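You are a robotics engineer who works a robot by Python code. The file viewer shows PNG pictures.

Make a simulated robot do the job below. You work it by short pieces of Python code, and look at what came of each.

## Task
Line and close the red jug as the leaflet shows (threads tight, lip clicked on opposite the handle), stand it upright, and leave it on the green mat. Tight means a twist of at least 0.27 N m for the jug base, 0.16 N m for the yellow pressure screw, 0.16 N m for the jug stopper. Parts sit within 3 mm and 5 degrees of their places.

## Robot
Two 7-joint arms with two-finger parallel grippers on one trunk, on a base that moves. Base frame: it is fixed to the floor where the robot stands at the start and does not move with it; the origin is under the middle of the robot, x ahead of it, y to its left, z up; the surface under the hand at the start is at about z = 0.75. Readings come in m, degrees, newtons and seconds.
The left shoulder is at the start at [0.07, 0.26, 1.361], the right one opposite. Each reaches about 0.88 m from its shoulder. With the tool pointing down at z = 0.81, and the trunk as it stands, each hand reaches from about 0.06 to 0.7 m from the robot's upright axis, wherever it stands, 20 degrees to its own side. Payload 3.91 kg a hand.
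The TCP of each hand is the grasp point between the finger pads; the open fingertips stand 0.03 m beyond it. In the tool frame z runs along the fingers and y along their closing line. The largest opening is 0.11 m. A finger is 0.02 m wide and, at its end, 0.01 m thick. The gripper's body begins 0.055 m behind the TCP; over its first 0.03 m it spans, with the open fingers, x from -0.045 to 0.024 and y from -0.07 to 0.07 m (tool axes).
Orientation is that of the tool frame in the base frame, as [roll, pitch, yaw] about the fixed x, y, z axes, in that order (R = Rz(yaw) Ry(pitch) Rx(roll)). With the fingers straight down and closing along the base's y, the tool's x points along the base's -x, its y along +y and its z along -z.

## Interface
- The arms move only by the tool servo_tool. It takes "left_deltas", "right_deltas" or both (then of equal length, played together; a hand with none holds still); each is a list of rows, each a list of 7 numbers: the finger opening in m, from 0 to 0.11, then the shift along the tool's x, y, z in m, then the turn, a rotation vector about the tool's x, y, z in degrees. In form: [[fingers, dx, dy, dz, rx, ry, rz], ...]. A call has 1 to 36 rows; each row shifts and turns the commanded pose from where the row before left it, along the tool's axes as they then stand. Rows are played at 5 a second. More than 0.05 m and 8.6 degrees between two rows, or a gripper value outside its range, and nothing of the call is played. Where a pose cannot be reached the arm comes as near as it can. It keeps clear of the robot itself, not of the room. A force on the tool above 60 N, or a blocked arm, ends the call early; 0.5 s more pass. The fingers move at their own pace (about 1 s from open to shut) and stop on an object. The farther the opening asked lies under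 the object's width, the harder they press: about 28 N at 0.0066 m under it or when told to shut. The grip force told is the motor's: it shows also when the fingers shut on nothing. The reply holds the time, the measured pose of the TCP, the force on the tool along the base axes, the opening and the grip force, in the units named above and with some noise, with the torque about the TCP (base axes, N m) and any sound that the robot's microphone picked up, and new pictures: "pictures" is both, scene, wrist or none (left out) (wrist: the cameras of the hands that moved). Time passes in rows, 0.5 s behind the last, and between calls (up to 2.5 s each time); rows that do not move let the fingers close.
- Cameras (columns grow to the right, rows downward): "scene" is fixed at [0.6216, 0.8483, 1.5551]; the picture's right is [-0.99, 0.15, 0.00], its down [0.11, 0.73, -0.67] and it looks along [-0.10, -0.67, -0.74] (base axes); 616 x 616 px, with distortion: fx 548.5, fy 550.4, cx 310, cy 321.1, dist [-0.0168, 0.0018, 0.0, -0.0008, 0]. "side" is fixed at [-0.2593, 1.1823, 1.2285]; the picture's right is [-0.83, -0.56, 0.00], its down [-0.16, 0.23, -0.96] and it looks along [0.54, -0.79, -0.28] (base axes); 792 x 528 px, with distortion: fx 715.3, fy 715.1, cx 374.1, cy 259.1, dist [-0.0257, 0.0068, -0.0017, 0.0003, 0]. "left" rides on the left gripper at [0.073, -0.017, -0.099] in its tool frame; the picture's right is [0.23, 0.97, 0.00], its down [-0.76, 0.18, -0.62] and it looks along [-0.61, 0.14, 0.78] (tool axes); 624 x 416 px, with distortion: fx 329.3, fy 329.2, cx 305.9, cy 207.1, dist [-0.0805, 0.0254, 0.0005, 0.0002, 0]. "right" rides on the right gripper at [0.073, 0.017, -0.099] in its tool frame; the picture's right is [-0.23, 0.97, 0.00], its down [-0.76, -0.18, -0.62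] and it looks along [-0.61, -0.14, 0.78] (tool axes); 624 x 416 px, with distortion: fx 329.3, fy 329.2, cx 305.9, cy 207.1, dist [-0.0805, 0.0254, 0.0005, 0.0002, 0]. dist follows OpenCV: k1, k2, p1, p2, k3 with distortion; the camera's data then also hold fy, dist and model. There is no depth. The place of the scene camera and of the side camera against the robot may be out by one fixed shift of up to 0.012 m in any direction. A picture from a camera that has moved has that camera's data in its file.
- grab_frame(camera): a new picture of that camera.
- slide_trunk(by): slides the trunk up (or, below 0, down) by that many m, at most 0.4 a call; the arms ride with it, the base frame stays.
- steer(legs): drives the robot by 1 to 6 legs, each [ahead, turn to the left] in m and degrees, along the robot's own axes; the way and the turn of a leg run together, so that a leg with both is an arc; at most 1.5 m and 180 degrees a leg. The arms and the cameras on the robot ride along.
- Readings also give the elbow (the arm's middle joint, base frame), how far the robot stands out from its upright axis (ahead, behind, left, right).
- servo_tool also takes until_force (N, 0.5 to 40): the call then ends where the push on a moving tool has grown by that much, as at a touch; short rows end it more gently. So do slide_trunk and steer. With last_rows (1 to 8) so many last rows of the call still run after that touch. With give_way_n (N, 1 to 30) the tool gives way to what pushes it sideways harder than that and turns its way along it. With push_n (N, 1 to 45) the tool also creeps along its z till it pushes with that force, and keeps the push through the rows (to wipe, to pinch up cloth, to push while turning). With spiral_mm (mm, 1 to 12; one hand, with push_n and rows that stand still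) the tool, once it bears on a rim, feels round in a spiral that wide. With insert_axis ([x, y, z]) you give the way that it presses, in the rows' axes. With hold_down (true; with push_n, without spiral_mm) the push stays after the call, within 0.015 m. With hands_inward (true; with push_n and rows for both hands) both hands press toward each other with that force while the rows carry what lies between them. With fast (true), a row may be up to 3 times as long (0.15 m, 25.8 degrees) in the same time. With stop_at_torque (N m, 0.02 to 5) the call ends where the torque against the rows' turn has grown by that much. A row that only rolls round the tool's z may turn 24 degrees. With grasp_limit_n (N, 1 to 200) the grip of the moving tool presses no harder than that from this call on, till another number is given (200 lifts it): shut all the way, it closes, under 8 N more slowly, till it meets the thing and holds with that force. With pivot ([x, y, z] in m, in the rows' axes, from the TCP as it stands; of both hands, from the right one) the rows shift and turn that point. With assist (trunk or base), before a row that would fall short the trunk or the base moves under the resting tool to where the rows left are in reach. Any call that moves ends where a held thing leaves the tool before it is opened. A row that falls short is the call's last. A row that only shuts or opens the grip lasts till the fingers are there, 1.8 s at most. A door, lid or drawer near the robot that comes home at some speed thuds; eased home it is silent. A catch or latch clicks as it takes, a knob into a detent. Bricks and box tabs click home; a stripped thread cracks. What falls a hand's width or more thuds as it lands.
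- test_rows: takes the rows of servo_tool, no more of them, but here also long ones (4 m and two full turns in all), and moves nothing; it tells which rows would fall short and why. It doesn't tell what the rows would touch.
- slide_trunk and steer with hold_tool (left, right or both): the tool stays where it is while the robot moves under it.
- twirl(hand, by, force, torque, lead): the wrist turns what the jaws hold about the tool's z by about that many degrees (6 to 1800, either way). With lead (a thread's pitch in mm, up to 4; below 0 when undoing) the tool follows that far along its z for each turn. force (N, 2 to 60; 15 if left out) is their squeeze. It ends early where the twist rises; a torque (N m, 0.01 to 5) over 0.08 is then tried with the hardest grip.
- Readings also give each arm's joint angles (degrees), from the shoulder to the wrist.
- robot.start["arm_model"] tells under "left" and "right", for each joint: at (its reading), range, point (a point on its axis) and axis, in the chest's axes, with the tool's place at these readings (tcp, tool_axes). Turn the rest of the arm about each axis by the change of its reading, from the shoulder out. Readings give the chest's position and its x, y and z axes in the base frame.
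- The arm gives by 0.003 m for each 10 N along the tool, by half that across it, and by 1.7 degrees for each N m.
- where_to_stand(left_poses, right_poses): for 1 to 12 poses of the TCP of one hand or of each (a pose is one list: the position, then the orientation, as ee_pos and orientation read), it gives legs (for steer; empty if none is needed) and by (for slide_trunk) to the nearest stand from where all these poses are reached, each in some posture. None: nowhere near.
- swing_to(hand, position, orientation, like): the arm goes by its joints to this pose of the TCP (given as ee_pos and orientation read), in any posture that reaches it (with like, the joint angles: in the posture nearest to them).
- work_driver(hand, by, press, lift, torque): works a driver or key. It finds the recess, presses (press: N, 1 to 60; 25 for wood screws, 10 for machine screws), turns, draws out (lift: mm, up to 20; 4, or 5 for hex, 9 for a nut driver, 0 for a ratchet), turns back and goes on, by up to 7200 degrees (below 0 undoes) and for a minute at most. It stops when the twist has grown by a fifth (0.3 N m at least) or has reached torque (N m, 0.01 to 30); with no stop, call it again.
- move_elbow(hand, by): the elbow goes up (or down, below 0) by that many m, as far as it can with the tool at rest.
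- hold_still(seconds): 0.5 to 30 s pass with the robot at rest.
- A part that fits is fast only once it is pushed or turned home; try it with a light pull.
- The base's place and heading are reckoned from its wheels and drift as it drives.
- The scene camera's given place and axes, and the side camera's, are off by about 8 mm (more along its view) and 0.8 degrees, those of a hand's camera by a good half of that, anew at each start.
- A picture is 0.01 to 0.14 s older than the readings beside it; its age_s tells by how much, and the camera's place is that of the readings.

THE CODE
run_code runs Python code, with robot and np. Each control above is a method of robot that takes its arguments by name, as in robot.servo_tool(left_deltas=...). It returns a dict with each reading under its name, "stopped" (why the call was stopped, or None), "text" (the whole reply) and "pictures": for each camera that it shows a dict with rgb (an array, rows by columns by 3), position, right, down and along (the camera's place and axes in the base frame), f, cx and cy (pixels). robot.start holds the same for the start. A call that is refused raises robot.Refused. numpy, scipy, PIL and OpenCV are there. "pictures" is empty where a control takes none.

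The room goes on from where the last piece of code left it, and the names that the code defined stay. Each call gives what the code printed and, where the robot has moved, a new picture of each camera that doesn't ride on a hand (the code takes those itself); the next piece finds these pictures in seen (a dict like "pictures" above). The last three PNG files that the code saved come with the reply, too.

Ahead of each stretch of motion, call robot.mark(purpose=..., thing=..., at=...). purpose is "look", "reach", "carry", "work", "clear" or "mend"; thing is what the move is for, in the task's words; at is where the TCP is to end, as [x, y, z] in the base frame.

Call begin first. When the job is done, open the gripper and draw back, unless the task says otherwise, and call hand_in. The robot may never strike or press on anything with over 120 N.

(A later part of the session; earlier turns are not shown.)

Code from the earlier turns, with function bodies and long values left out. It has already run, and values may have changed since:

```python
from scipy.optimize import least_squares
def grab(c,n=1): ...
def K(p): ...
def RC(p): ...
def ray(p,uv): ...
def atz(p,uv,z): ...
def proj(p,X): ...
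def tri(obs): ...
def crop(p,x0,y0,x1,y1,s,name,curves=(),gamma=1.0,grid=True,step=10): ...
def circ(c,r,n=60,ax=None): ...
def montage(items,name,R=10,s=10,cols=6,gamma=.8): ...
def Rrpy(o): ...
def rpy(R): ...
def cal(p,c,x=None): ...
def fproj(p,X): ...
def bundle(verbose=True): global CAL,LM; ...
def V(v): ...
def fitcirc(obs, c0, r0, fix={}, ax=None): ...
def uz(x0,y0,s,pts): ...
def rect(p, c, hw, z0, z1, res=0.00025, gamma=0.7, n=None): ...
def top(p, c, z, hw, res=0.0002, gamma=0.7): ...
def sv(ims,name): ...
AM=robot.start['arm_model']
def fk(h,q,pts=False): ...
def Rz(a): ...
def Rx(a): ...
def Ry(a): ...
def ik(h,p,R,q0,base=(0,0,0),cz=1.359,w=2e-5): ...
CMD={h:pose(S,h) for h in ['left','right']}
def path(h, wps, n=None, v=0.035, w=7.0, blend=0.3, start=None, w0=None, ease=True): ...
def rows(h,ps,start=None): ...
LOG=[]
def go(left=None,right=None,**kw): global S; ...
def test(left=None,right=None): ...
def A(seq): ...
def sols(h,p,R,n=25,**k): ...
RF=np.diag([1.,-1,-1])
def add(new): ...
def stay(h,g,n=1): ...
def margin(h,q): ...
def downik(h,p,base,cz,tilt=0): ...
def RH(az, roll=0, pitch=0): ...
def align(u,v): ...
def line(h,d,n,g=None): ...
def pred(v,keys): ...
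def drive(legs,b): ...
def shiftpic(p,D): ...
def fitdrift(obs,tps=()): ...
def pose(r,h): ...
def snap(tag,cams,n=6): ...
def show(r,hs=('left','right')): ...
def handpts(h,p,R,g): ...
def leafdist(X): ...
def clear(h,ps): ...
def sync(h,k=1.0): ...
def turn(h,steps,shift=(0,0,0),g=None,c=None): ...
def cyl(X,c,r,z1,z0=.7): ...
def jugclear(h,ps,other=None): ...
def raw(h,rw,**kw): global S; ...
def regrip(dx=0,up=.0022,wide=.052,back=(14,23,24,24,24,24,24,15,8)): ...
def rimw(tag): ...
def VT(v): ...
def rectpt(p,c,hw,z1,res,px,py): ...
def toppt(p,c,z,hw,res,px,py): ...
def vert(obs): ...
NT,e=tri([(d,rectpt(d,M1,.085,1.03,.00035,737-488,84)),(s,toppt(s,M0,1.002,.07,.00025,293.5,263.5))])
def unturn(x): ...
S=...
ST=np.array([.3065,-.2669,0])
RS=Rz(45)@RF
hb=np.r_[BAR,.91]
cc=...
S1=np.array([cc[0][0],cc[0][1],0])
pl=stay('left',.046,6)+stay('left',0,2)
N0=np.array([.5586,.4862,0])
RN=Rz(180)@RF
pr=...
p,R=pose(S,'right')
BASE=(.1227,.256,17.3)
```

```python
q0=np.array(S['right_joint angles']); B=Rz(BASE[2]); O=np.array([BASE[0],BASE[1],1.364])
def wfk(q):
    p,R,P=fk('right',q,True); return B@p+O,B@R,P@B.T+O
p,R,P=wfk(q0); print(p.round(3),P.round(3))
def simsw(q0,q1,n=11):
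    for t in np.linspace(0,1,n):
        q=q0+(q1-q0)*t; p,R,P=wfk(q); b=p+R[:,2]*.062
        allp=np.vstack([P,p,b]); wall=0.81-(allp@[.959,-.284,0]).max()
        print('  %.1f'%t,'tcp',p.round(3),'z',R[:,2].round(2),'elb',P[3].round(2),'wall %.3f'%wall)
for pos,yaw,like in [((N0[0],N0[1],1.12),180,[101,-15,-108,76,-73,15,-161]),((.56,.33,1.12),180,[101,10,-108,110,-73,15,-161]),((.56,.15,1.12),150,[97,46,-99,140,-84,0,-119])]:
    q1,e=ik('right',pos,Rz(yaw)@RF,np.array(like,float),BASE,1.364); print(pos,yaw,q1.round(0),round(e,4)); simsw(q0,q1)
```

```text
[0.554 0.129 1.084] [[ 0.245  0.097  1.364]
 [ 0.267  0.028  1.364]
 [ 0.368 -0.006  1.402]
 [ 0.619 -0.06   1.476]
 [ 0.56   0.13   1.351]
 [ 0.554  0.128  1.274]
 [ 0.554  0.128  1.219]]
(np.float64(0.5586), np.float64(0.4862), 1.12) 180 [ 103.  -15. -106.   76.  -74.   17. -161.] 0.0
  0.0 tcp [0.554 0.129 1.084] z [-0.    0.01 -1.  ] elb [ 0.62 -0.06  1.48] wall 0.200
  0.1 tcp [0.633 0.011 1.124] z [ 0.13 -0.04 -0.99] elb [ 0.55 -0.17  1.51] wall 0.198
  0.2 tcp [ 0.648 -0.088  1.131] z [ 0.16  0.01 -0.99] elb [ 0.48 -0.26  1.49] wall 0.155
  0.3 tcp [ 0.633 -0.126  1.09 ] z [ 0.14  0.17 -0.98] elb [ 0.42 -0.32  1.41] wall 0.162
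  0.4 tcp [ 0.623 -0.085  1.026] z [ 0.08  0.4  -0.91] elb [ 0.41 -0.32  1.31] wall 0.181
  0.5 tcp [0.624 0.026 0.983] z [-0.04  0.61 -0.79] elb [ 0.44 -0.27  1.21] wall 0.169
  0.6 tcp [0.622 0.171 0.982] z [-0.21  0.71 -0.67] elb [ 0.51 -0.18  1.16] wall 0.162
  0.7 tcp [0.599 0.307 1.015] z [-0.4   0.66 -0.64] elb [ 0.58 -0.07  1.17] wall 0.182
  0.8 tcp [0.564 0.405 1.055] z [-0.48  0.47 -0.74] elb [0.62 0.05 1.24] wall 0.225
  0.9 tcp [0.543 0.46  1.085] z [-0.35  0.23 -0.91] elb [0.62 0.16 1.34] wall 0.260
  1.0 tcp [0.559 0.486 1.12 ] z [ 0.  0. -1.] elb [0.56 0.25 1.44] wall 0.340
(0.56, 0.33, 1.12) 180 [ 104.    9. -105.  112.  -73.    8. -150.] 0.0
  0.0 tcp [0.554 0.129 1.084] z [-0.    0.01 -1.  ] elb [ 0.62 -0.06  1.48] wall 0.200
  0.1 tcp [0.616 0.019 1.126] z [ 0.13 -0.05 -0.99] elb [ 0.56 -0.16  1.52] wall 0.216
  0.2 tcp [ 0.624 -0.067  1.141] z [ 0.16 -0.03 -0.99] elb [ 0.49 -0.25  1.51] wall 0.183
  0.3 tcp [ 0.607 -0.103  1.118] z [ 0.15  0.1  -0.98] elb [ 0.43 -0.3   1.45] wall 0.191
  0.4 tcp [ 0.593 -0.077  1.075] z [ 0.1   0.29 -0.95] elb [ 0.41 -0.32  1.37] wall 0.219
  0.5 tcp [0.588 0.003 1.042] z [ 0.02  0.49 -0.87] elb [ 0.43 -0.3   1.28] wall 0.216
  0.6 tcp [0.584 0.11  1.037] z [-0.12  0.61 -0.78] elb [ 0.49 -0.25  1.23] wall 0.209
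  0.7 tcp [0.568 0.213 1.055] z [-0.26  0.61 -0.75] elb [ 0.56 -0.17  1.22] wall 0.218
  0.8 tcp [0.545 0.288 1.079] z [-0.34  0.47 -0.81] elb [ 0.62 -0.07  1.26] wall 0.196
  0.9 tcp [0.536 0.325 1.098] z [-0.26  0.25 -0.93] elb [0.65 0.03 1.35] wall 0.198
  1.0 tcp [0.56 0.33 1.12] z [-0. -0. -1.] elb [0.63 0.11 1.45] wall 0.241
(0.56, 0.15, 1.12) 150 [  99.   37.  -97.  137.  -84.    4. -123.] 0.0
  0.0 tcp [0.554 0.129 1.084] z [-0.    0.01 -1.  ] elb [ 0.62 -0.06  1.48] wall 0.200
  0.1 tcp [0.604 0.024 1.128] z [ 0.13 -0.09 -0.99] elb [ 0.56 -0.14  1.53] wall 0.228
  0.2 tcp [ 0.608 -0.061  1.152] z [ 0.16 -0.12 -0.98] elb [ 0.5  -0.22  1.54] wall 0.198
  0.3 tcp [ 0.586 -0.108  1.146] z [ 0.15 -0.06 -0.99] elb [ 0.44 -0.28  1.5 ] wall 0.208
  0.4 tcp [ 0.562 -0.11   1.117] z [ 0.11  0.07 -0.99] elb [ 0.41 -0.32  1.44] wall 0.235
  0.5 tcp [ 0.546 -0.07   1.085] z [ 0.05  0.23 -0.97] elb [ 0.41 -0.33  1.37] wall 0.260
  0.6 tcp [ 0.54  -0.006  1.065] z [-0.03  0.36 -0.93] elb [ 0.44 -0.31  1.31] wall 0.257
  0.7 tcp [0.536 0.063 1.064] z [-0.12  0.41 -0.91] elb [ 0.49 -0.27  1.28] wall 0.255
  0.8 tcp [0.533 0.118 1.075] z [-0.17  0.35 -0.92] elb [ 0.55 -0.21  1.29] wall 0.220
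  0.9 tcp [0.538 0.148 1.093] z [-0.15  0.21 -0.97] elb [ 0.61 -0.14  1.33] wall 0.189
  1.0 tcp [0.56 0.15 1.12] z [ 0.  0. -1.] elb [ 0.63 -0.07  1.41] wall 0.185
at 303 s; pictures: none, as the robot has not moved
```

```python
OFF=np.array([0.0026,0.0021,-0.0008])
tgt=np.array([.56,.31,1.13]); q1,e=ik('right',tgt,RN,np.array([104,9,-105,112,-73,8,-150.]),BASE,1.364); print(q1.round(0),e)
robot.mark(purpose='mend',thing='jug stopper',at=[float(x) for x in tgt-OFF])
try:
    S=robot.swing_to(hand='right',position=[float(x) for x in tgt-OFF],orientation=[180.,0.,180.],like=[float(x) for x in q1]); LOG.append(S)
    CMD['right']=pose(S,'right'); show(S); print(S['text'])
except robot.Refused as ex: print('refused',ex)
```

```text
[ 105.   12. -104.  116.  -73.    9. -149.] 7.047603779817792e-07
refused it found no way there; nothing moved
at 303 s; pictures: scene, side
```

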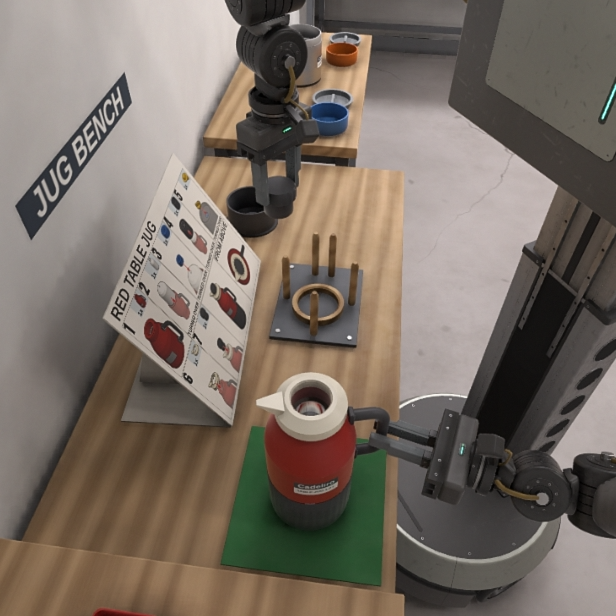

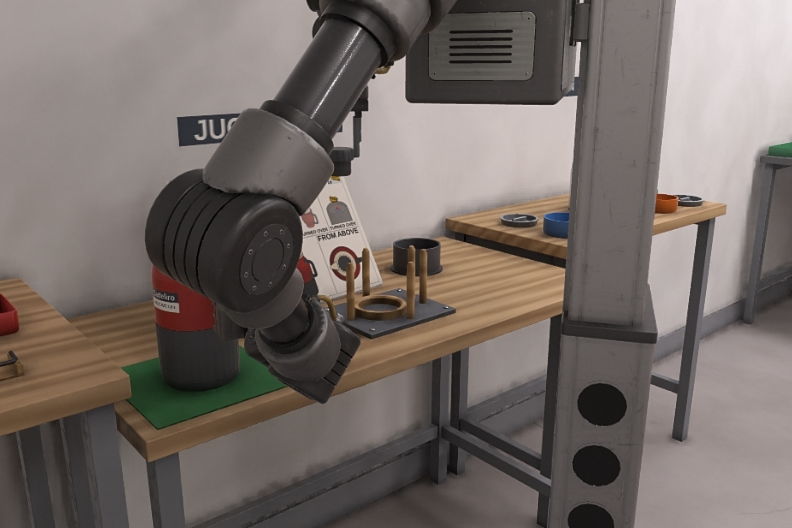

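```python
def dev(q0,q1,n=21):
    T=np.linspace(0,1,n); PP=np.array([wfk(q0+(q1-q0)*t)[0] for t in T]); a,b=PP[0],PP[-1]; d=b-a
    u=np.clip((PP-a)@d/max(d@d,1e-9),0,1); ds=np.linalg.norm(PP-a-u[:,None]*d,axis=1)
    dp=np.linalg.norm(PP-a-T[:,None]*d,axis=1)
    return ds.max(),dp.max(),min(a[2],b[2])-PP[:,2].min()
for y in [0.3,0.2,0.12,0.06,0.0,-0.06]:
  for x in [.5,.56]:
    for z in [1.08,1.13]:
        q1,e=ik('right',(x,y,z),Rz(140)@RF,np.array([97,46,-99,140,-84,0,-119.]),BASE,1.364)
        print(x,y,z,q1.round(0),round(e,4),np.round(dev(q0,q1),3))
```

```text
0.5 0.3 1.08 [ 93.   9. -97. 125. -83.  -2. -97.] 0.0 [0.237 0.292 0.063]
0.5 0.3 1.13 [ 99.  10. -94. 127. -83.   6. -95.] 0.0 [0.229 0.281 0.032]
0.56 0.3 1.08 [  93.   14.  -98.  115.  -82.   -0. -112.] 0.0 [0.252 0.309 0.072]
0.56 0.3 1.13 [  99.   14.  -95.  117.  -84.    6. -110.] 0.0 [0.246 0.299 0.044]
0.5 0.2 1.08 [ 93.  23. -99. 141. -83.  -4. -95.] 0.0 [0.234 0.257 0.044]
0.5 0.2 1.13 [101.  24. -95. 144. -81.   5. -93.] 0.0 [0.224 0.244 0.012]
0.56 0.2 1.08 [  93.   29.  -99.  129.  -83.   -2. -112.] 0.0 [0.251 0.275 0.053]
0.56 0.2 1.13 [ 100.   29.  -96.  132.  -84.    6. -110.] 0.0 [0.243 0.265 0.023]
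0.5 0.12 1.08 [ 120.   21. -147.  144.  -39.  -11. -111.] 0.0112 [0.212 0.212 0.03 ]
0.5 0.12 1.13 [ 131.   22. -147.  144.  -37.    1. -111.] 0.0203 [0.204 0.205 0.005]
0.56 0.12 1.08 [  94.   42. -100.  137.  -83.   -4. -118.] 0.0 [0.252 0.258 0.041]
0.56 0.12 1.13 [ 101.   43.  -97.  140.  -84.    6. -116.] 0.0 [0.237 0.246 0.01 ]
0.5 0.06 1.08 [ 120.   38. -147.  144.  -48.   -8. -123.] 0.0229 [0.181 0.219 0.035]
0.5 0.06 1.13 [ 131.   38. -147.  144.  -48.    5. -124.] 0.0326 [0.166 0.211 0.011]
0.56 0.06 1.08 [  94.   53. -101.  140.  -83.   -4. -127.] 0.0 [0.207 0.25  0.033]
0.56 0.06 1.13 [ 104.   54. -100.  143.  -84.    6. -124.] 0.0 [0.19  0.239 0.002]
0.5 0.0 1.08 [ 123.   56. -147.  144.  -57.   -7. -137.] 0.0248 [0.157 0.232 0.035]
0.5 0.0 1.13 [ 135.   56. -147.  144.  -60.    7. -137.] 0.0349 [0.137 0.227 0.011]
0.56 0.0 1.08 [  95.   65. -101.  140.  -84.   -4. -138.] 0.0 [0.174 0.246 0.023]
0.56 0.0 1.13 [ 109.   65. -107.  143.  -84.    6. -136.] 0.0 [0.154 0.239 0.   ]
0.5 -0.06 1.08 [ 130.   74. -147.  144.  -70.   -5. -149.] 0.0171 [0.156 0.256 0.026]
0.5 -0.06 1.13 [ 143.   75. -147.  144.  -76.    9. -149.] 0.0275 [0.13  0.252 0.   ]
0.56 -0.06 1.08 [  98.   76. -105.  137.  -84.   -4. -152.] 0.0 [0.153 0.251 0.014]
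0.56 -0.06 1.13 [ 123.   75. -122.  140.  -84.    6. -150.] 0.0 [0.132 0.251 0.   ]
at 303 s; pictures: none, as the robot has not moved
```

```python
lo,hi=np.array(AM['right']['range']).T
def mk(lim,which):
    def res(q1):
        p,R,P=wfk(q1); d=dev(q0,q1,11)
        return np.r_[100*max(0,d[which]-lim),100*max(0,d[2]-.035),.5*(R[:,2]-[0,0,-1]),.3*(p[0]-.56),.3*(p[1]-.33),1*(p[2]-1.12),1e-4*(q1[6]+130)]
    return res
for which in [0,1]:
  for st in [[104,54,-100,140,-80,6,-124],[120,38,-130,140,-48,-8,-123],[90,50,-80,130,-80,6,-124]]:
    s=least_squares(mk(.188,which),np.array(st,float),bounds=(lo+3,hi-3),x_scale=30,max_nfev=60)
    p,R,P=wfk(s.x); print(which,s.x.round(0),p.round(3),R[:,2].round(2),rpy(R).round(0),np.round(dev(q0,s.x),3),round(s.cost,4))
```

```text
0 [ 109.   53. -109.  140.  -79.    5. -127.] [0.567 0.057 1.127] [-0.01 -0.   -1.  ] [-179.   -0.  140.] [0.188 0.24  0.007] 0.0034
0 [ 131.  -10. -144.  118.  -21.   15. -130.] [0.543 0.329 1.121] [ 0.  0. -1.] [180.  -0. 173.] [0.191 0.238 0.006] 0.0
0 [ 130.   -4. -140.  125.  -28.    9. -130.] [0.525 0.296 1.121] [ 0.  0. -1.] [180.   0. 174.] [0.192 0.232 0.002] 0.0001
1 [ 149.   -9. -144.  141.  -13.   13. -105.] [0.453 0.237 1.181] [-0.04 -0.07 -1.  ] [-175.   -0.  155.] [0.168 0.196 0.   ] 0.0037
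1 [ 149.   -9. -144.  141.  -13.   13. -111.] [0.452 0.238 1.182] [-0.04 -0.08 -1.  ] [-175.   -1.  162.] [0.168 0.196 0.   ] 0.0038
1 [ 55.  95. -51. 141. -81.  10. -99.] [ 0.525 -0.092  1.127] [-0.    0.19 -0.98] [-177.  -10.   74.] [0.103 0.19  0.   ] 0.0126
at 303 s; pictures: none, as the robot has not moved
```

```python
s=least_squares(mk(.180,0),np.array([131,-10,-144,118,-21,15,-130.]),bounds=(lo+2,hi-2),x_scale=30,max_nfev=80)
q1=s.x; p,R,P=wfk(q1); print(q1.round(0),p.round(3),rpy(R).round(0),np.round(dev(q0,q1,41),3)); simsw(q0,q1)
tgt=p.copy(); yw=rpy(R)[2]
robot.mark(purpose='mend',thing='jug stopper',at=[float(x) for x in tgt-OFF])
if tgt[1]<.345 and tgt[2]>1.11:
  try:
    S=robot.swing_to(hand='right',position=[float(x) for x in tgt-OFF],orientation=[180.,0.,float(yw)],like=[float(x) for x in q1]); LOG.append(S)
    CMD['right']=pose(S,'right'); show(S); print(S['text'])
  except robot.Refused as ex: print('refused',ex)
```

```text
[ 135.  -15. -145.  123.  -15.   12. -130.] [0.507 0.329 1.122] [-180.    0.  179.] [0.182 0.227 0.   ]
  0.0 tcp [0.554 0.129 1.084] z [-0.    0.01 -1.  ] elb [ 0.62 -0.06  1.48] wall 0.200
  0.1 tcp [0.607 0.024 1.126] z [ 0.11  0.03 -0.99] elb [ 0.55 -0.18  1.52] wall 0.228
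  0.2 tcp [ 0.61  -0.035  1.132] z [ 0.17  0.19 -0.97] elb [ 0.46 -0.27  1.49] wall 0.209
  0.3 tcp [ 0.6   -0.021  1.109] z [ 0.19  0.45 -0.87] elb [ 0.41 -0.32  1.41] wall 0.225
  0.4 tcp [0.594 0.065 1.094] z [ 0.15  0.71 -0.68] elb [ 0.42 -0.31  1.31] wall 0.245
  0.5 tcp [0.576 0.192 1.114] z [-0.01  0.89 -0.46] elb [ 0.48 -0.26  1.23] wall 0.246
  0.6 tcp [0.524 0.312 1.158] z [-0.27  0.91 -0.32] elb [ 0.56 -0.16  1.22] wall 0.226
  0.7 tcp [0.445 0.388 1.184] z [-0.52  0.77 -0.37] elb [ 0.63 -0.05  1.28] wall 0.194
  0.8 tcp [0.386 0.407 1.164] z [-0.6   0.53 -0.6 ] elb [0.64 0.06 1.39] wall 0.208
  0.9 tcp [0.404 0.38  1.12 ] z [-0.42  0.26 -0.87] elb [0.6  0.15 1.51] wall 0.280
  1.0 tcp [0.507 0.329 1.122] z [ 0. -0. -1.] elb [0.49 0.22 1.6 ] wall 0.399
refused it found no way there; nothing moved
at 303 s; pictures: scene, side
```

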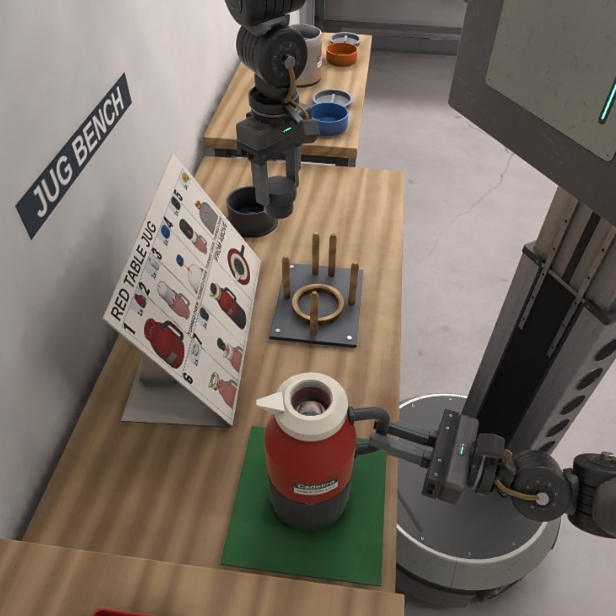

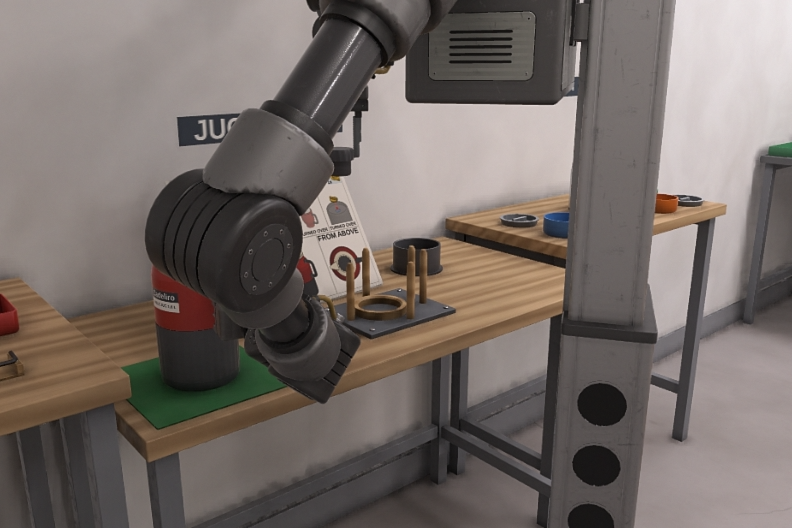

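```python
done=False
for pos,yw,like in [((.57,.05,1.13),145,[109,53,-109,140,-79,5,-127]),((.57,.02,1.13),140,[109,60,-109,140,-79,5,-127]),((.57,-.02,1.13),135,[105,68,-105,140,-80,5,-130]),((.56,-.07,1.13),120,[85,80,-85,140,-82,5,-130])]:
    q1,e=ik('right',pos,Rz(yw)@RF,np.array(like,float),BASE,1.364); print(pos,q1.round(0),round(e,4),np.round(dev(q0,q1),3))
    tgt=np.array(pos)
    robot.mark(purpose='mend',thing='jug stopper',at=[float(x) for x in tgt-OFF])
    try:
        S=robot.swing_to(hand='right',position=[float(x) for x in tgt-OFF],orientation=[180.,0.,float(yw)],like=[float(x) for x in q1]); LOG.append(S)
        CMD['right']=pose(S,'right'); show(S); print(S['text']); done=True; break
    except robot.Refused as ex: print('refused',ex)
```

```text
(0.57, 0.05, 1.13) [ 110.   55. -109.  140.  -80.    5. -134.] 0.0 [0.184 0.24  0.004]
refused it found no way there; nothing moved
(0.57, 0.02, 1.13) [ 110.   60. -109.  141.  -82.    5. -134.] 0.0 [0.167 0.241 0.   ]
refused it found no way there; nothing moved
(0.57, -0.02, 1.13) [ 112.   68. -111.  140.  -84.    6. -137.] 0.0 [0.148 0.244 0.   ]
refused it found no way there; nothing moved
(0.56, -0.07, 1.13) [ 127.   76. -126.  139.  -84.    6. -132.] 0.0 [0.13  0.255 0.   ]
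refused it found no way there; nothing moved
at 303 s; pictures: scene, side
```

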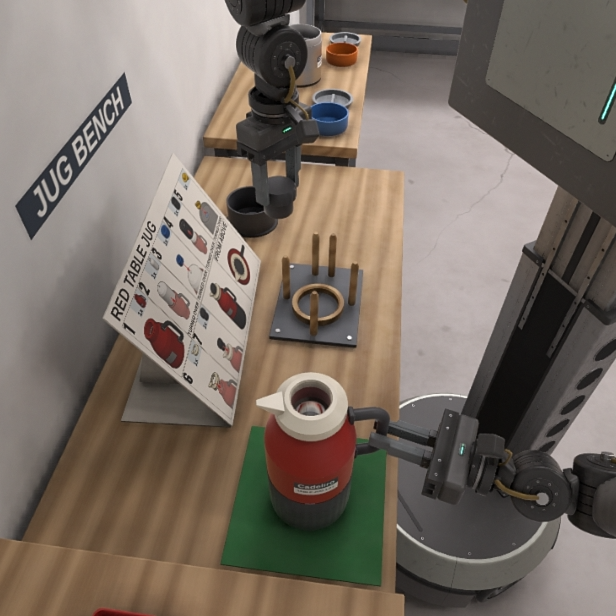

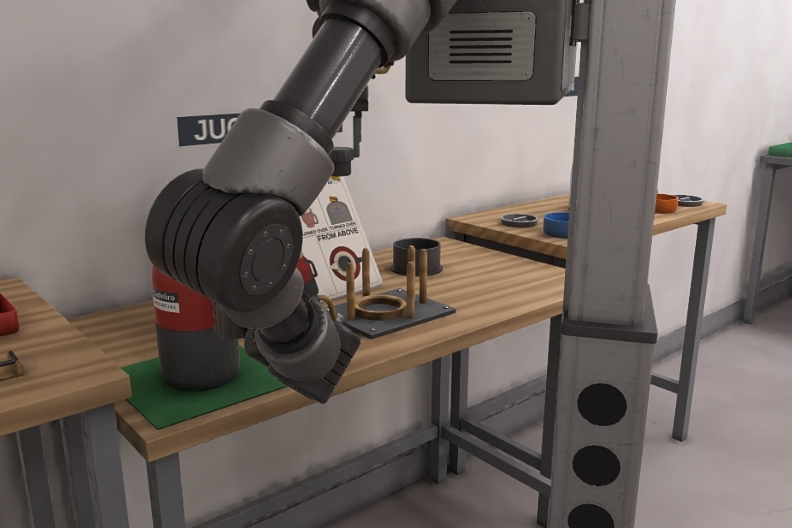

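```python
def mk2(lim):
    def res(q1):
        p,R,P=wfk(q1); d=dev(q0,q1,11)
        return np.r_[100*max(0,d[1]-lim),100*max(0,d[2]-.02),.3*(R[:,2]-[0,0,-1]),.1*(p[0]-.56),.3*(p[1]-.1),1*(p[2]-1.12),1e-3*(q1[6]+135),.02*max(0,q1[1]-84),1e-3*(q1[0]-90)]
    return res
sols=[]
for lim in [.19,.17,.15,.12]:
    s=least_squares(mk2(lim),np.array([40,84,-40,138,-80,6,-130.]),bounds=(lo+3,hi-3),x_scale=30,max_nfev=80)
    p,R,P=wfk(s.x); sols.append(s.x); print(lim,s.x.round(0),p.round(3),R[:,2].round(2),rpy(R).round(0),np.round(dev(q0,s.x),3),round(s.cost,4))
simsw(q0,sols[1])
# rows only: back through the straight-out posture and forward again
for wp in [[(.55,-.12,1.05),(.56,.0,1.0)],[(.5,-.18,1.05),(.55,-.05,.97)],[(.45,-.15,1.03),(.52,.0,.97)]]:
    ps=path('right',[(wp[0],Rz(110)@RF,0),(wp[1],Rz(120)@RF,0),((.56,.3,1.1),Rz(160)@RF,0),((N0[0],N0[1],1.1),RN,0)],v=.04)
    print(wp,len(ps)); test(right=ps)
```

```text
0.19 [  44.   85.  -43.  141.  -81.   -1. -135.] [ 0.546 -0.046  1.092] [ 0.05  0.21 -0.98] [172.  -9. 117.] [0.118 0.191 0.   ] 0.0047
0.17 [  28.   85.  -27.  139.  -80.   -2. -134.] [ 0.552 -0.052  1.088] [ 0.08  0.22 -0.97] [171. -10. 113.] [0.102 0.17  0.   ] 0.0061
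0.15 [  13.   85.  -16.  139.  -75.   -4. -129.] [ 0.556 -0.044  1.08 ] [ 0.1   0.27 -0.96] [170. -14. 106.] [0.091 0.15  0.   ] 0.0088
0.12 [  -5.   85.    0.  139.  -72.   -6. -121.] [ 0.555 -0.043  1.077] [ 0.13  0.29 -0.95] [171. -16.  96.] [0.076 0.12  0.   ] 0.0116
  0.0 tcp [0.554 0.129 1.084] z [-0.    0.01 -1.  ] elb [ 0.62 -0.06  1.48] wall 0.200
  0.1 tcp [0.59  0.068 1.112] z [ 0.09 -0.06 -0.99] elb [ 0.59 -0.11  1.51] wall 0.214
  0.2 tcp [0.609 0.011 1.137] z [ 0.16 -0.11 -0.98] elb [ 0.56 -0.15  1.53] wall 0.218
  0.3 tcp [ 0.613 -0.04   1.155] z [ 0.19 -0.14 -0.97] elb [ 0.52 -0.2   1.54] wall 0.197
  0.4 tcp [ 0.607 -0.08   1.164] z [ 0.2  -0.14 -0.97] elb [ 0.48 -0.24  1.53] wall 0.191
  0.5 tcp [ 0.594 -0.108  1.162] z [ 0.19 -0.12 -0.97] elb [ 0.45 -0.27  1.51] wall 0.196
  0.6 tcp [ 0.58  -0.122  1.151] z [ 0.18 -0.07 -0.98] elb [ 0.42 -0.3   1.49] wall 0.207
  0.7 tcp [ 0.568 -0.122  1.135] z [ 0.16 -0.01 -0.99] elb [ 0.41 -0.31  1.45] wall 0.222
  0.8 tcp [ 0.559 -0.108  1.117] z [ 0.13  0.07 -0.99] elb [ 0.4  -0.32  1.41] wall 0.237
  0.9 tcp [ 0.554 -0.084  1.1  ] z [ 0.11  0.15 -0.98] elb [ 0.41 -0.32  1.37] wall 0.251
  1.0 tcp [ 0.552 -0.052  1.088] z [ 0.08  0.22 -0.97] elb [ 0.42 -0.32  1.33] wall 0.265
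[(0.55, -0.12, 1.05), (0.56, 0.0, 1.0)] 24
right hand would fall short: row 13, 14, 15, 16, 17, 18, 19, 20, 21, 22, 23, 24 (row 13: joint 1, 2 at its end (1 is at the shoulder); short by 0.029 m and 4.0 degrees; another posture of the arm reaches the last pose; with assist the robot looks for a place from which the rows are in reach)
[(0.5, -0.18, 1.05), (0.55, -0.05, 0.97)] 28
every row is in reach
[(0.45, -0.15, 1.03), (0.52, 0.0, 0.97)] 27
right hand would fall short: row 4, 5, 6, 7, 12, 13, 14, 15, 16, 17, 18, 19, 20, 21, 22, 23, 24, 25, 26, 27 (row 4: joint 2, 4 at its end (1 is at the shoulder); short by 0.04 m and 2.0 degrees; another posture of the arm reaches the last pose; with assist the robot looks for a place from which the rows are in reach)
at 303 s; pictures: scene, side
```

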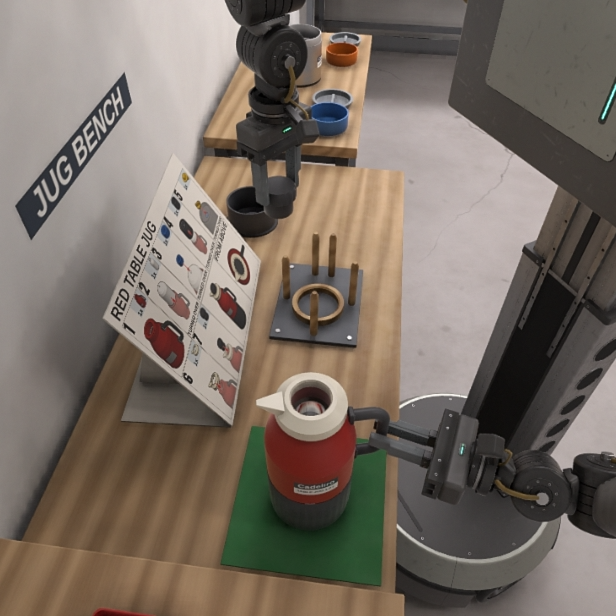

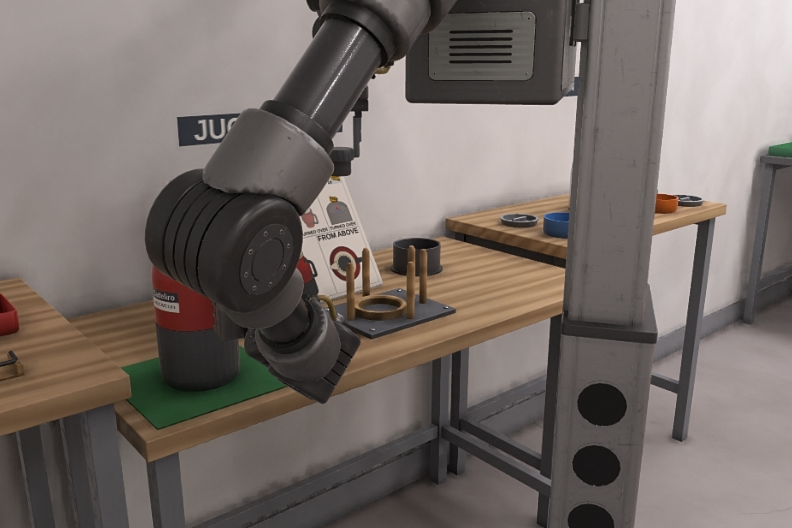

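```python
for q1 in sols[:3]:
    p,R,P=wfk(q1); tgt=p
    robot.mark(purpose='mend',thing='jug stopper',at=[float(x) for x in tgt-OFF])
    try:
        S=robot.swing_to(hand='right',position=[float(x) for x in tgt-OFF],orientation=[float(x) for x in rpy(R)],like=[float(x) for x in q1]); LOG.append(S)
        CMD['right']=pose(S,'right'); show(S); done=True; break
    except robot.Refused as ex: print('refused',ex)
if done:
    ps=path('right',[((.57,.15,1.09),Rz(140)@RF,0),((.56,.38,1.11),Rz(168)@RF,0),((N0[0],N0[1],1.105),RN,0),((N0[0],N0[1],1.087),RN,0)])
    print(len(ps)); test(right=ps)
```

```text
t 307.4 stopped: None chest z 1.3642
  left [0.4475 0.497  0.9102] [ -8.9 -89.8 158.8] F [-1.0, -0.9, 0.7] M [0.0, -0.01, 0.02] w 0.0153 27.9 q [27.6, 41.1, -111.7, 96.5, 59.0, 11.0, -139.3] err mm [ 0.2 -0.1 -0.2] deg [0.1 0.  0. ]
  right [ 0.545  -0.0471  1.0914] [171.7  -9.4 117.5] F [0.6, 0.2, -0.4] M [0.0, -0.03, -0.03] w 0.0554 27.7 q [44.1, 84.0, -43.0, 141.4, -81.7, -1.0, -134.5] err mm [0. 0. 0.] deg [0. 0. 0.]
18
every row is in reach
at 307 s; pictures: scene, side
```

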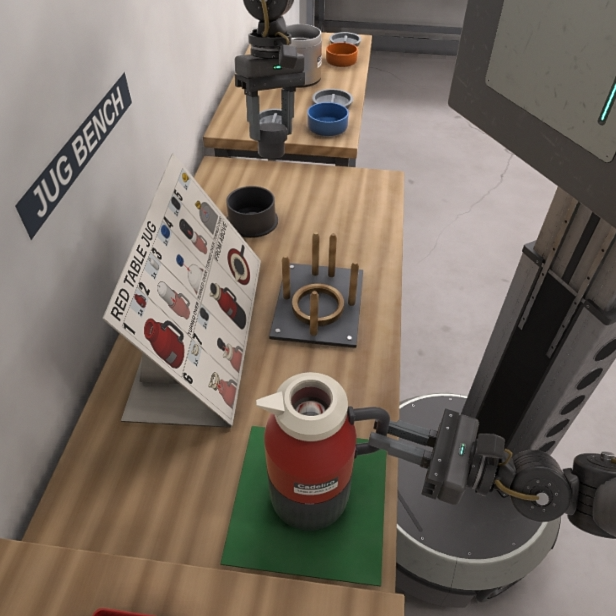

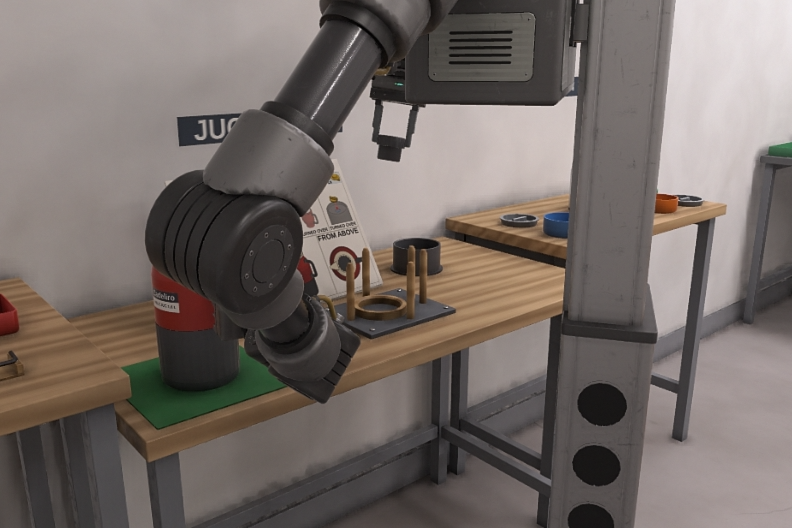

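```python
ps=path('right',[((.57,.15,1.09),Rz(140)@RF,0),((.56,.38,1.11),Rz(168)@RF,0),((N0[0],N0[1],1.108),RN,0),((N0[0],N0[1],1.087),RN,0)],v=.03)
test(right=ps)
robot.mark(purpose='carry',thing='jug stopper',at=[float(x) for x in np.array([N0[0],N0[1],1.087])-OFF])
go(right=ps); print(S["right joints allow a turn about the tool's z of"])
snap('51',['scene','right','left'])
sv([rect(V('scene51'),N0,.06,.97,1.10),V('right51')['rgb']],'a.png')
```

```text
every row is in reach
t 312.1 stopped: None chest z 1.3644
  right [0.5592 0.4872 1.0893] [179.8   0.1 180. ] F [0.7, -0.2, -0.6] M [0.0, 0.01, 0.0] w 0.0554 27.6 q [102.3, -16.5, -112.5, 76.2, -67.1, 17.4, -159.0] err mm [0.6 1.  2.3] deg [ 0.2 -0.1 -0. ]
   {"right joints allow a turn about the tool's z of": [340.0, -20.0]}
[340.0, -20.0]
at 312 s; pictures: scene, side, a.png
```

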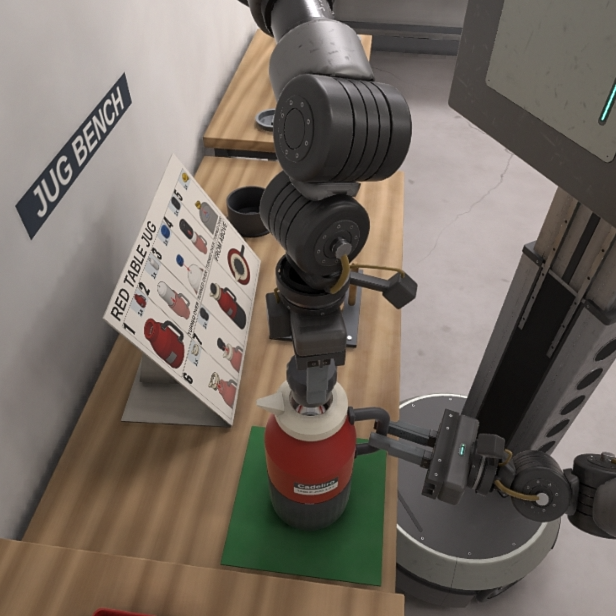

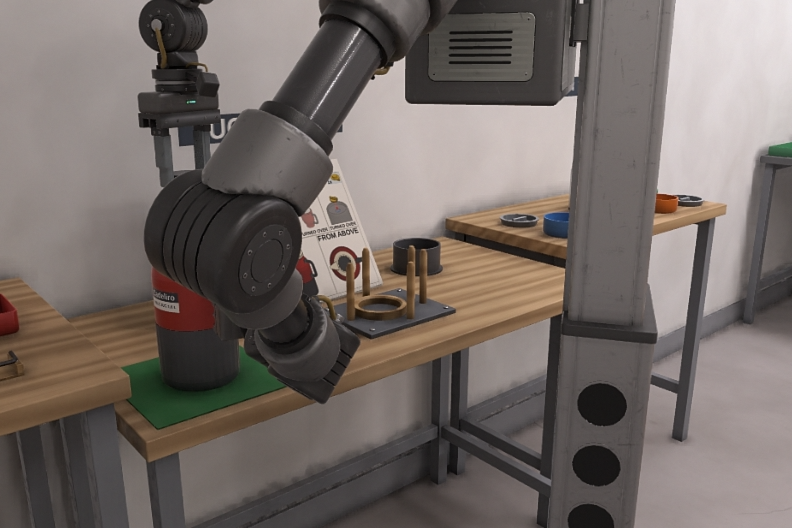

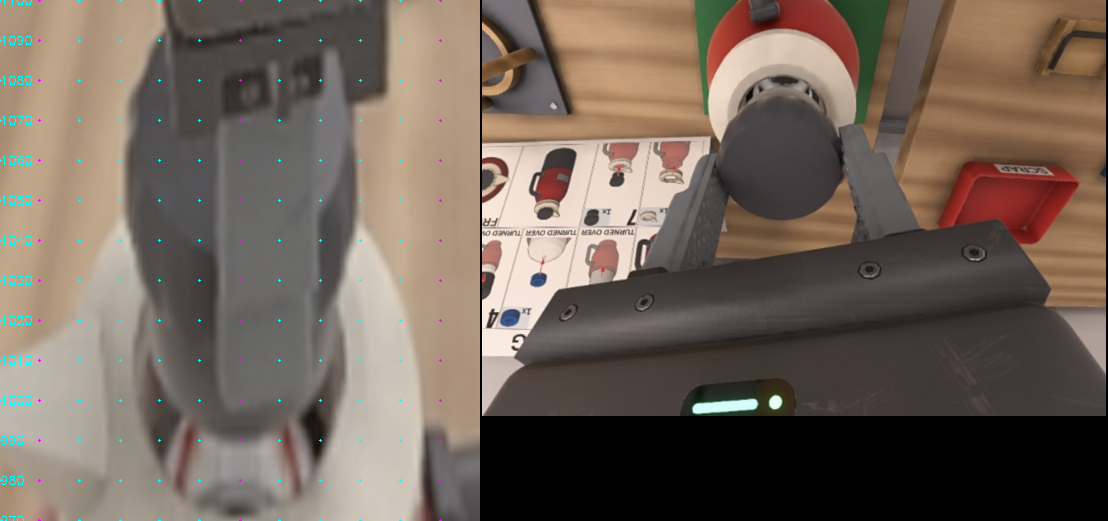

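```python
p=V('right51')
sv([rect(p,N0,.06,.90,1.08,res=.0003)],'a.png')
```

```text
at 312 s; pictures: a.png
```

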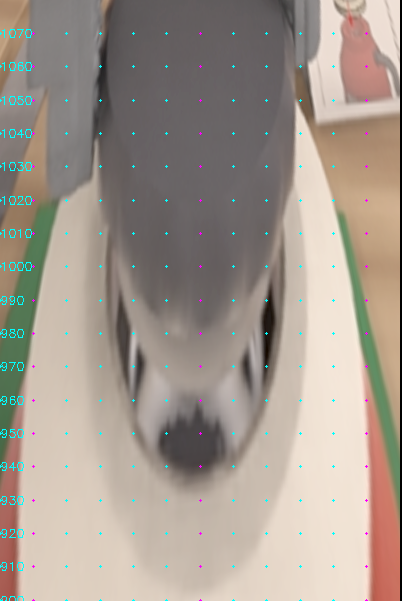

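```python
p=VT('right51'); tp,tR=pose(S,'right')
cs=[circ([N0[0],N0[1],1.0135],.0315),circ([N0[0],N0[1],1.008],.026),circ(tp+tR[:,2]*.062,.0225),circ(tp+tR[:,2]*.036,.028)]
a=crop(p,210,10,400,230,5,None); b=crop(p,210,10,400,230,5,None,cs)
sv([a,b],'a.png')
```

```text
at 312 s; pictures: a.png
```

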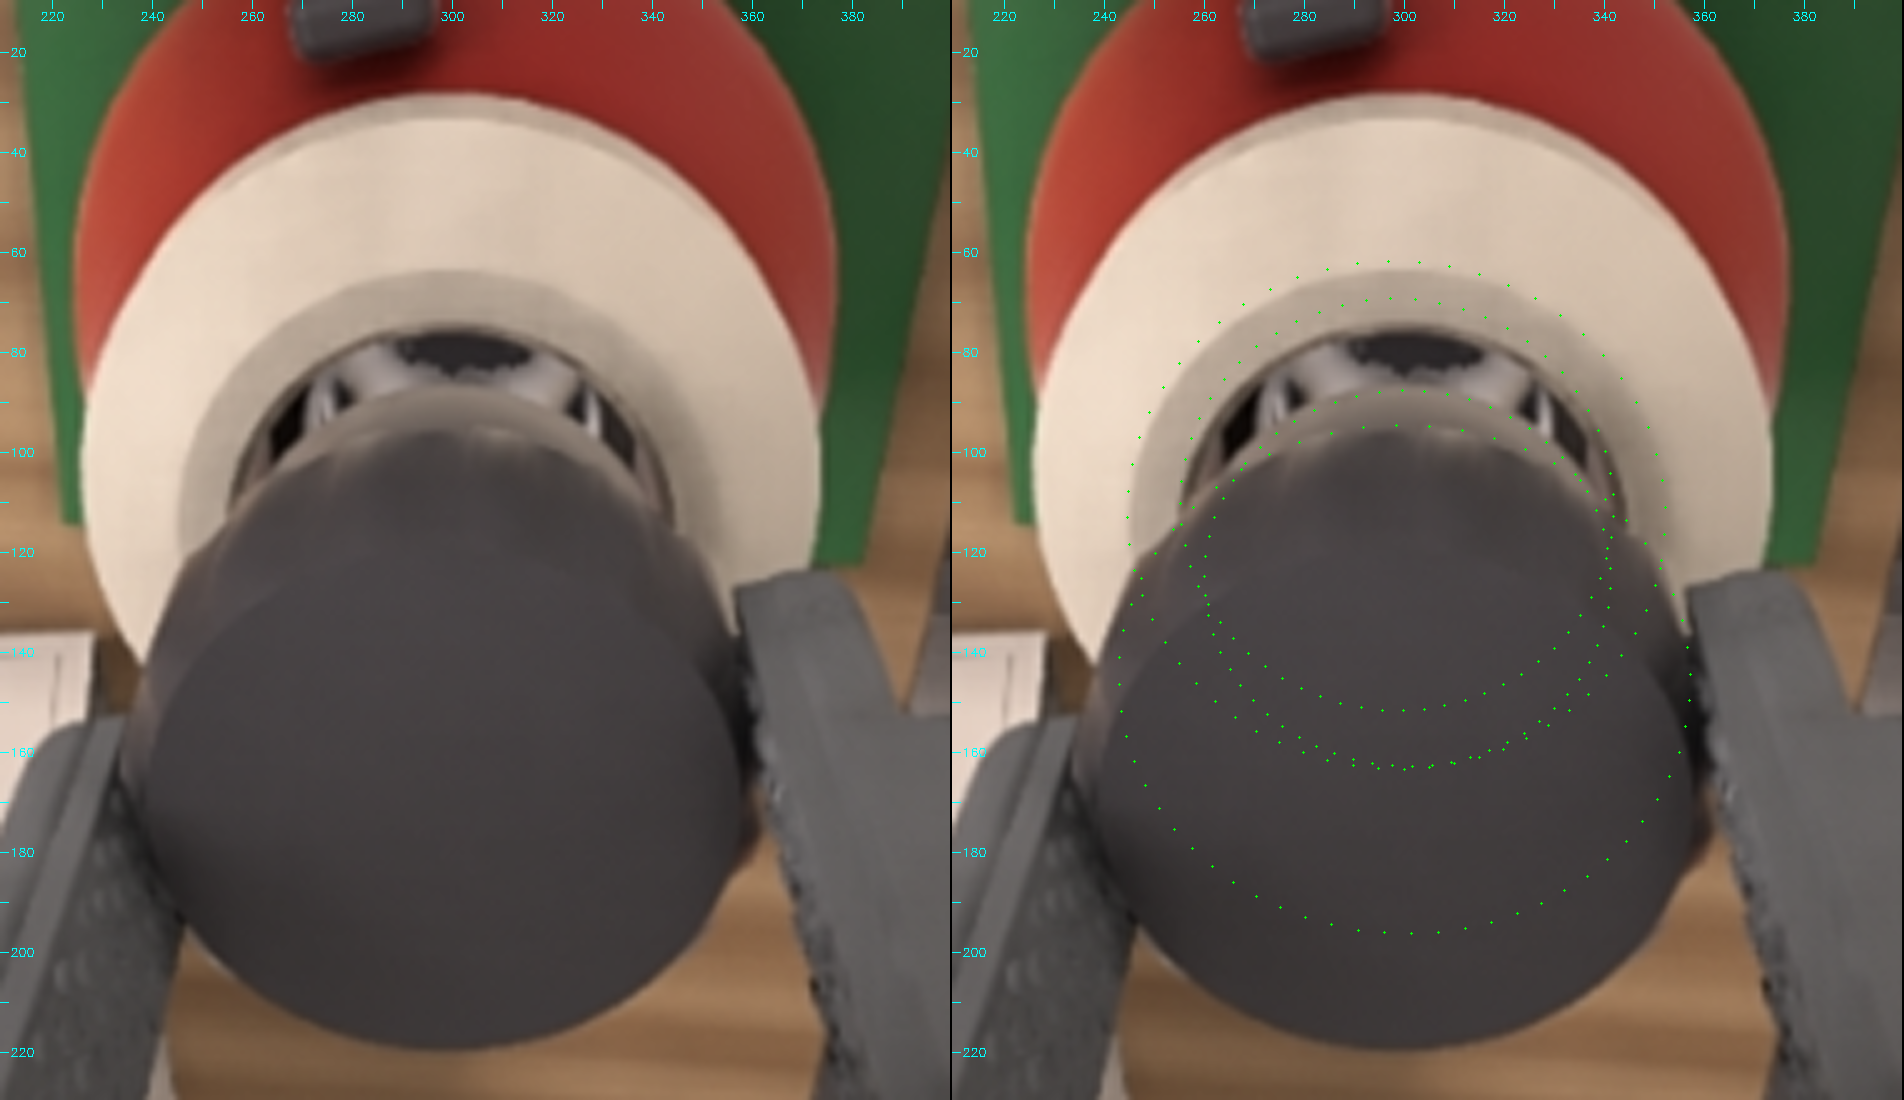

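```python
sync('right',.7)
N1=np.array([N0[0]+.0002,N0[1]+.0004])
robot.mark(purpose='carry',thing='jug stopper',at=[float(x) for x in np.array([N1[0],N1[1],1.052])-OFF])
zs=[1.084,1.080,1.076,1.072,1.068,1.065,1.062,1.060,1.058,1.056,1.054,1.052,1.050,1.048,1.046,1.044]
p0=CMD['right'][0]
ps=[(np.r_[p0[:2]+(N1-p0[:2])*min(1,(i+1)/2),z],RN,0) for i,z in enumerate(zs)]
go(right=ps,until_force=4); show(S,['left'])
snap('52',['scene','right'])
sv([rect(V('scene52'),N0,.06,.95,1.10),V('right52')['rgb']],'a.png')
```

```text
t 315.0 stopped: stopped in row 12 (right hand): the force on the tool changed by as much as was asked; the commanded pose now lies on the row's line, as far along as the tool got chest z 1.3644
  right [0.5604 0.4879 1.0542] [-179.9   -0.1  179.9] F [0.5, 0.0, 1.4] M [-0.14, 0.09, 0.01] w 0.0554 27.8 q [98.7, -17.4, -115.2, 74.0, -65.2, 15.5, -159.8] err mm [0. 0. 0.] deg [0. 0. 0.]
   {"right joints allow a turn about the tool's z of": [340.0, -20.0]}
t 315.0 stopped: stopped in row 12 (right hand): the force on the tool changed by as much as was asked; the commanded pose now lies on the row's line, as far along as the tool got chest z 1.3644
  left [0.4477 0.4976 0.9102] [ -5.7 -89.8 155.6] F [0.1, 0.9, 0.9] M [0.07, 0.0, 0.03] w 0.0153 27.5 q [27.9, 41.0, -112.1, 96.5, 59.3, 10.8, -139.2] err mm [ 0.4  0.5 -0.2] deg [0.1 0.  0. ]
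   {"right joints allow a turn about the tool's z of": [340.0, -20.0]}
at 315 s; pictures: scene, side, a.png
```

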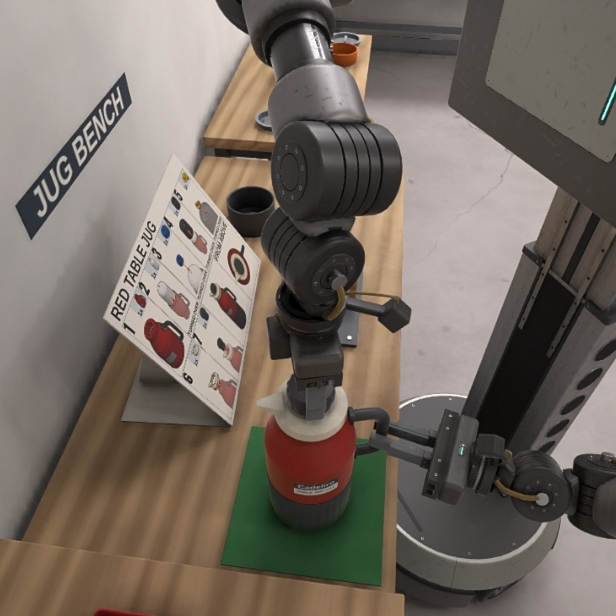

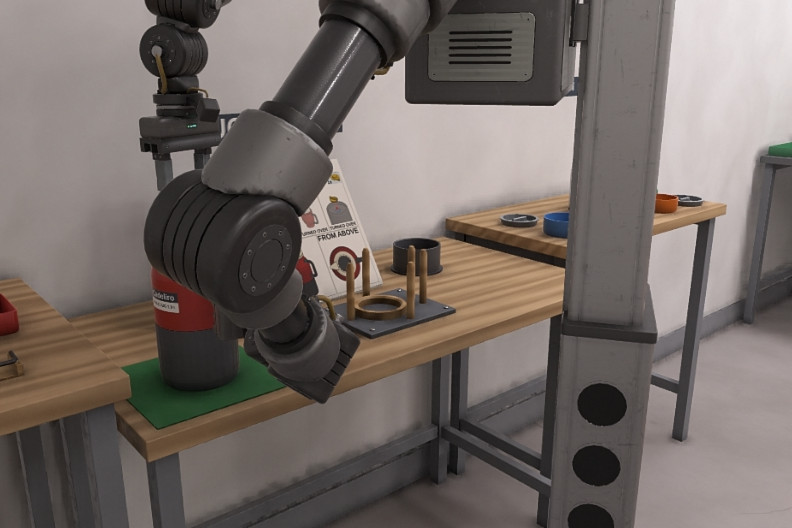

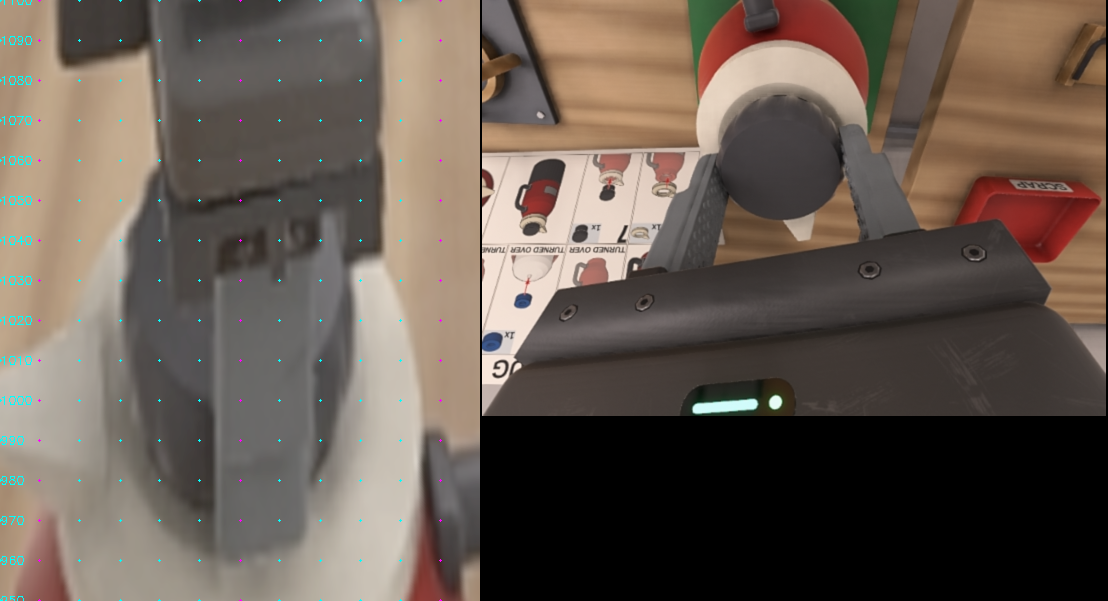

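```python
p=VT('right52'); tp,tR=pose(S,'right')
cs=[circ([N0[0],N0[1],1.0135],.0315),circ(tp+tR[:,2]*.036,.028)]
a=crop(p,205,30,400,250,4,None); b=crop(p,205,30,400,250,4,None,cs)
sv([a,b],'a.png'); print(V('right52')['position']-p['position'], V('right51')['position']-VT('right51')['position'])
```

```text
[ 0.0003 -0.0023 -0.0001] [ 0.0022  0.0003 -0.0016]
at 315 s; pictures: a.png
```

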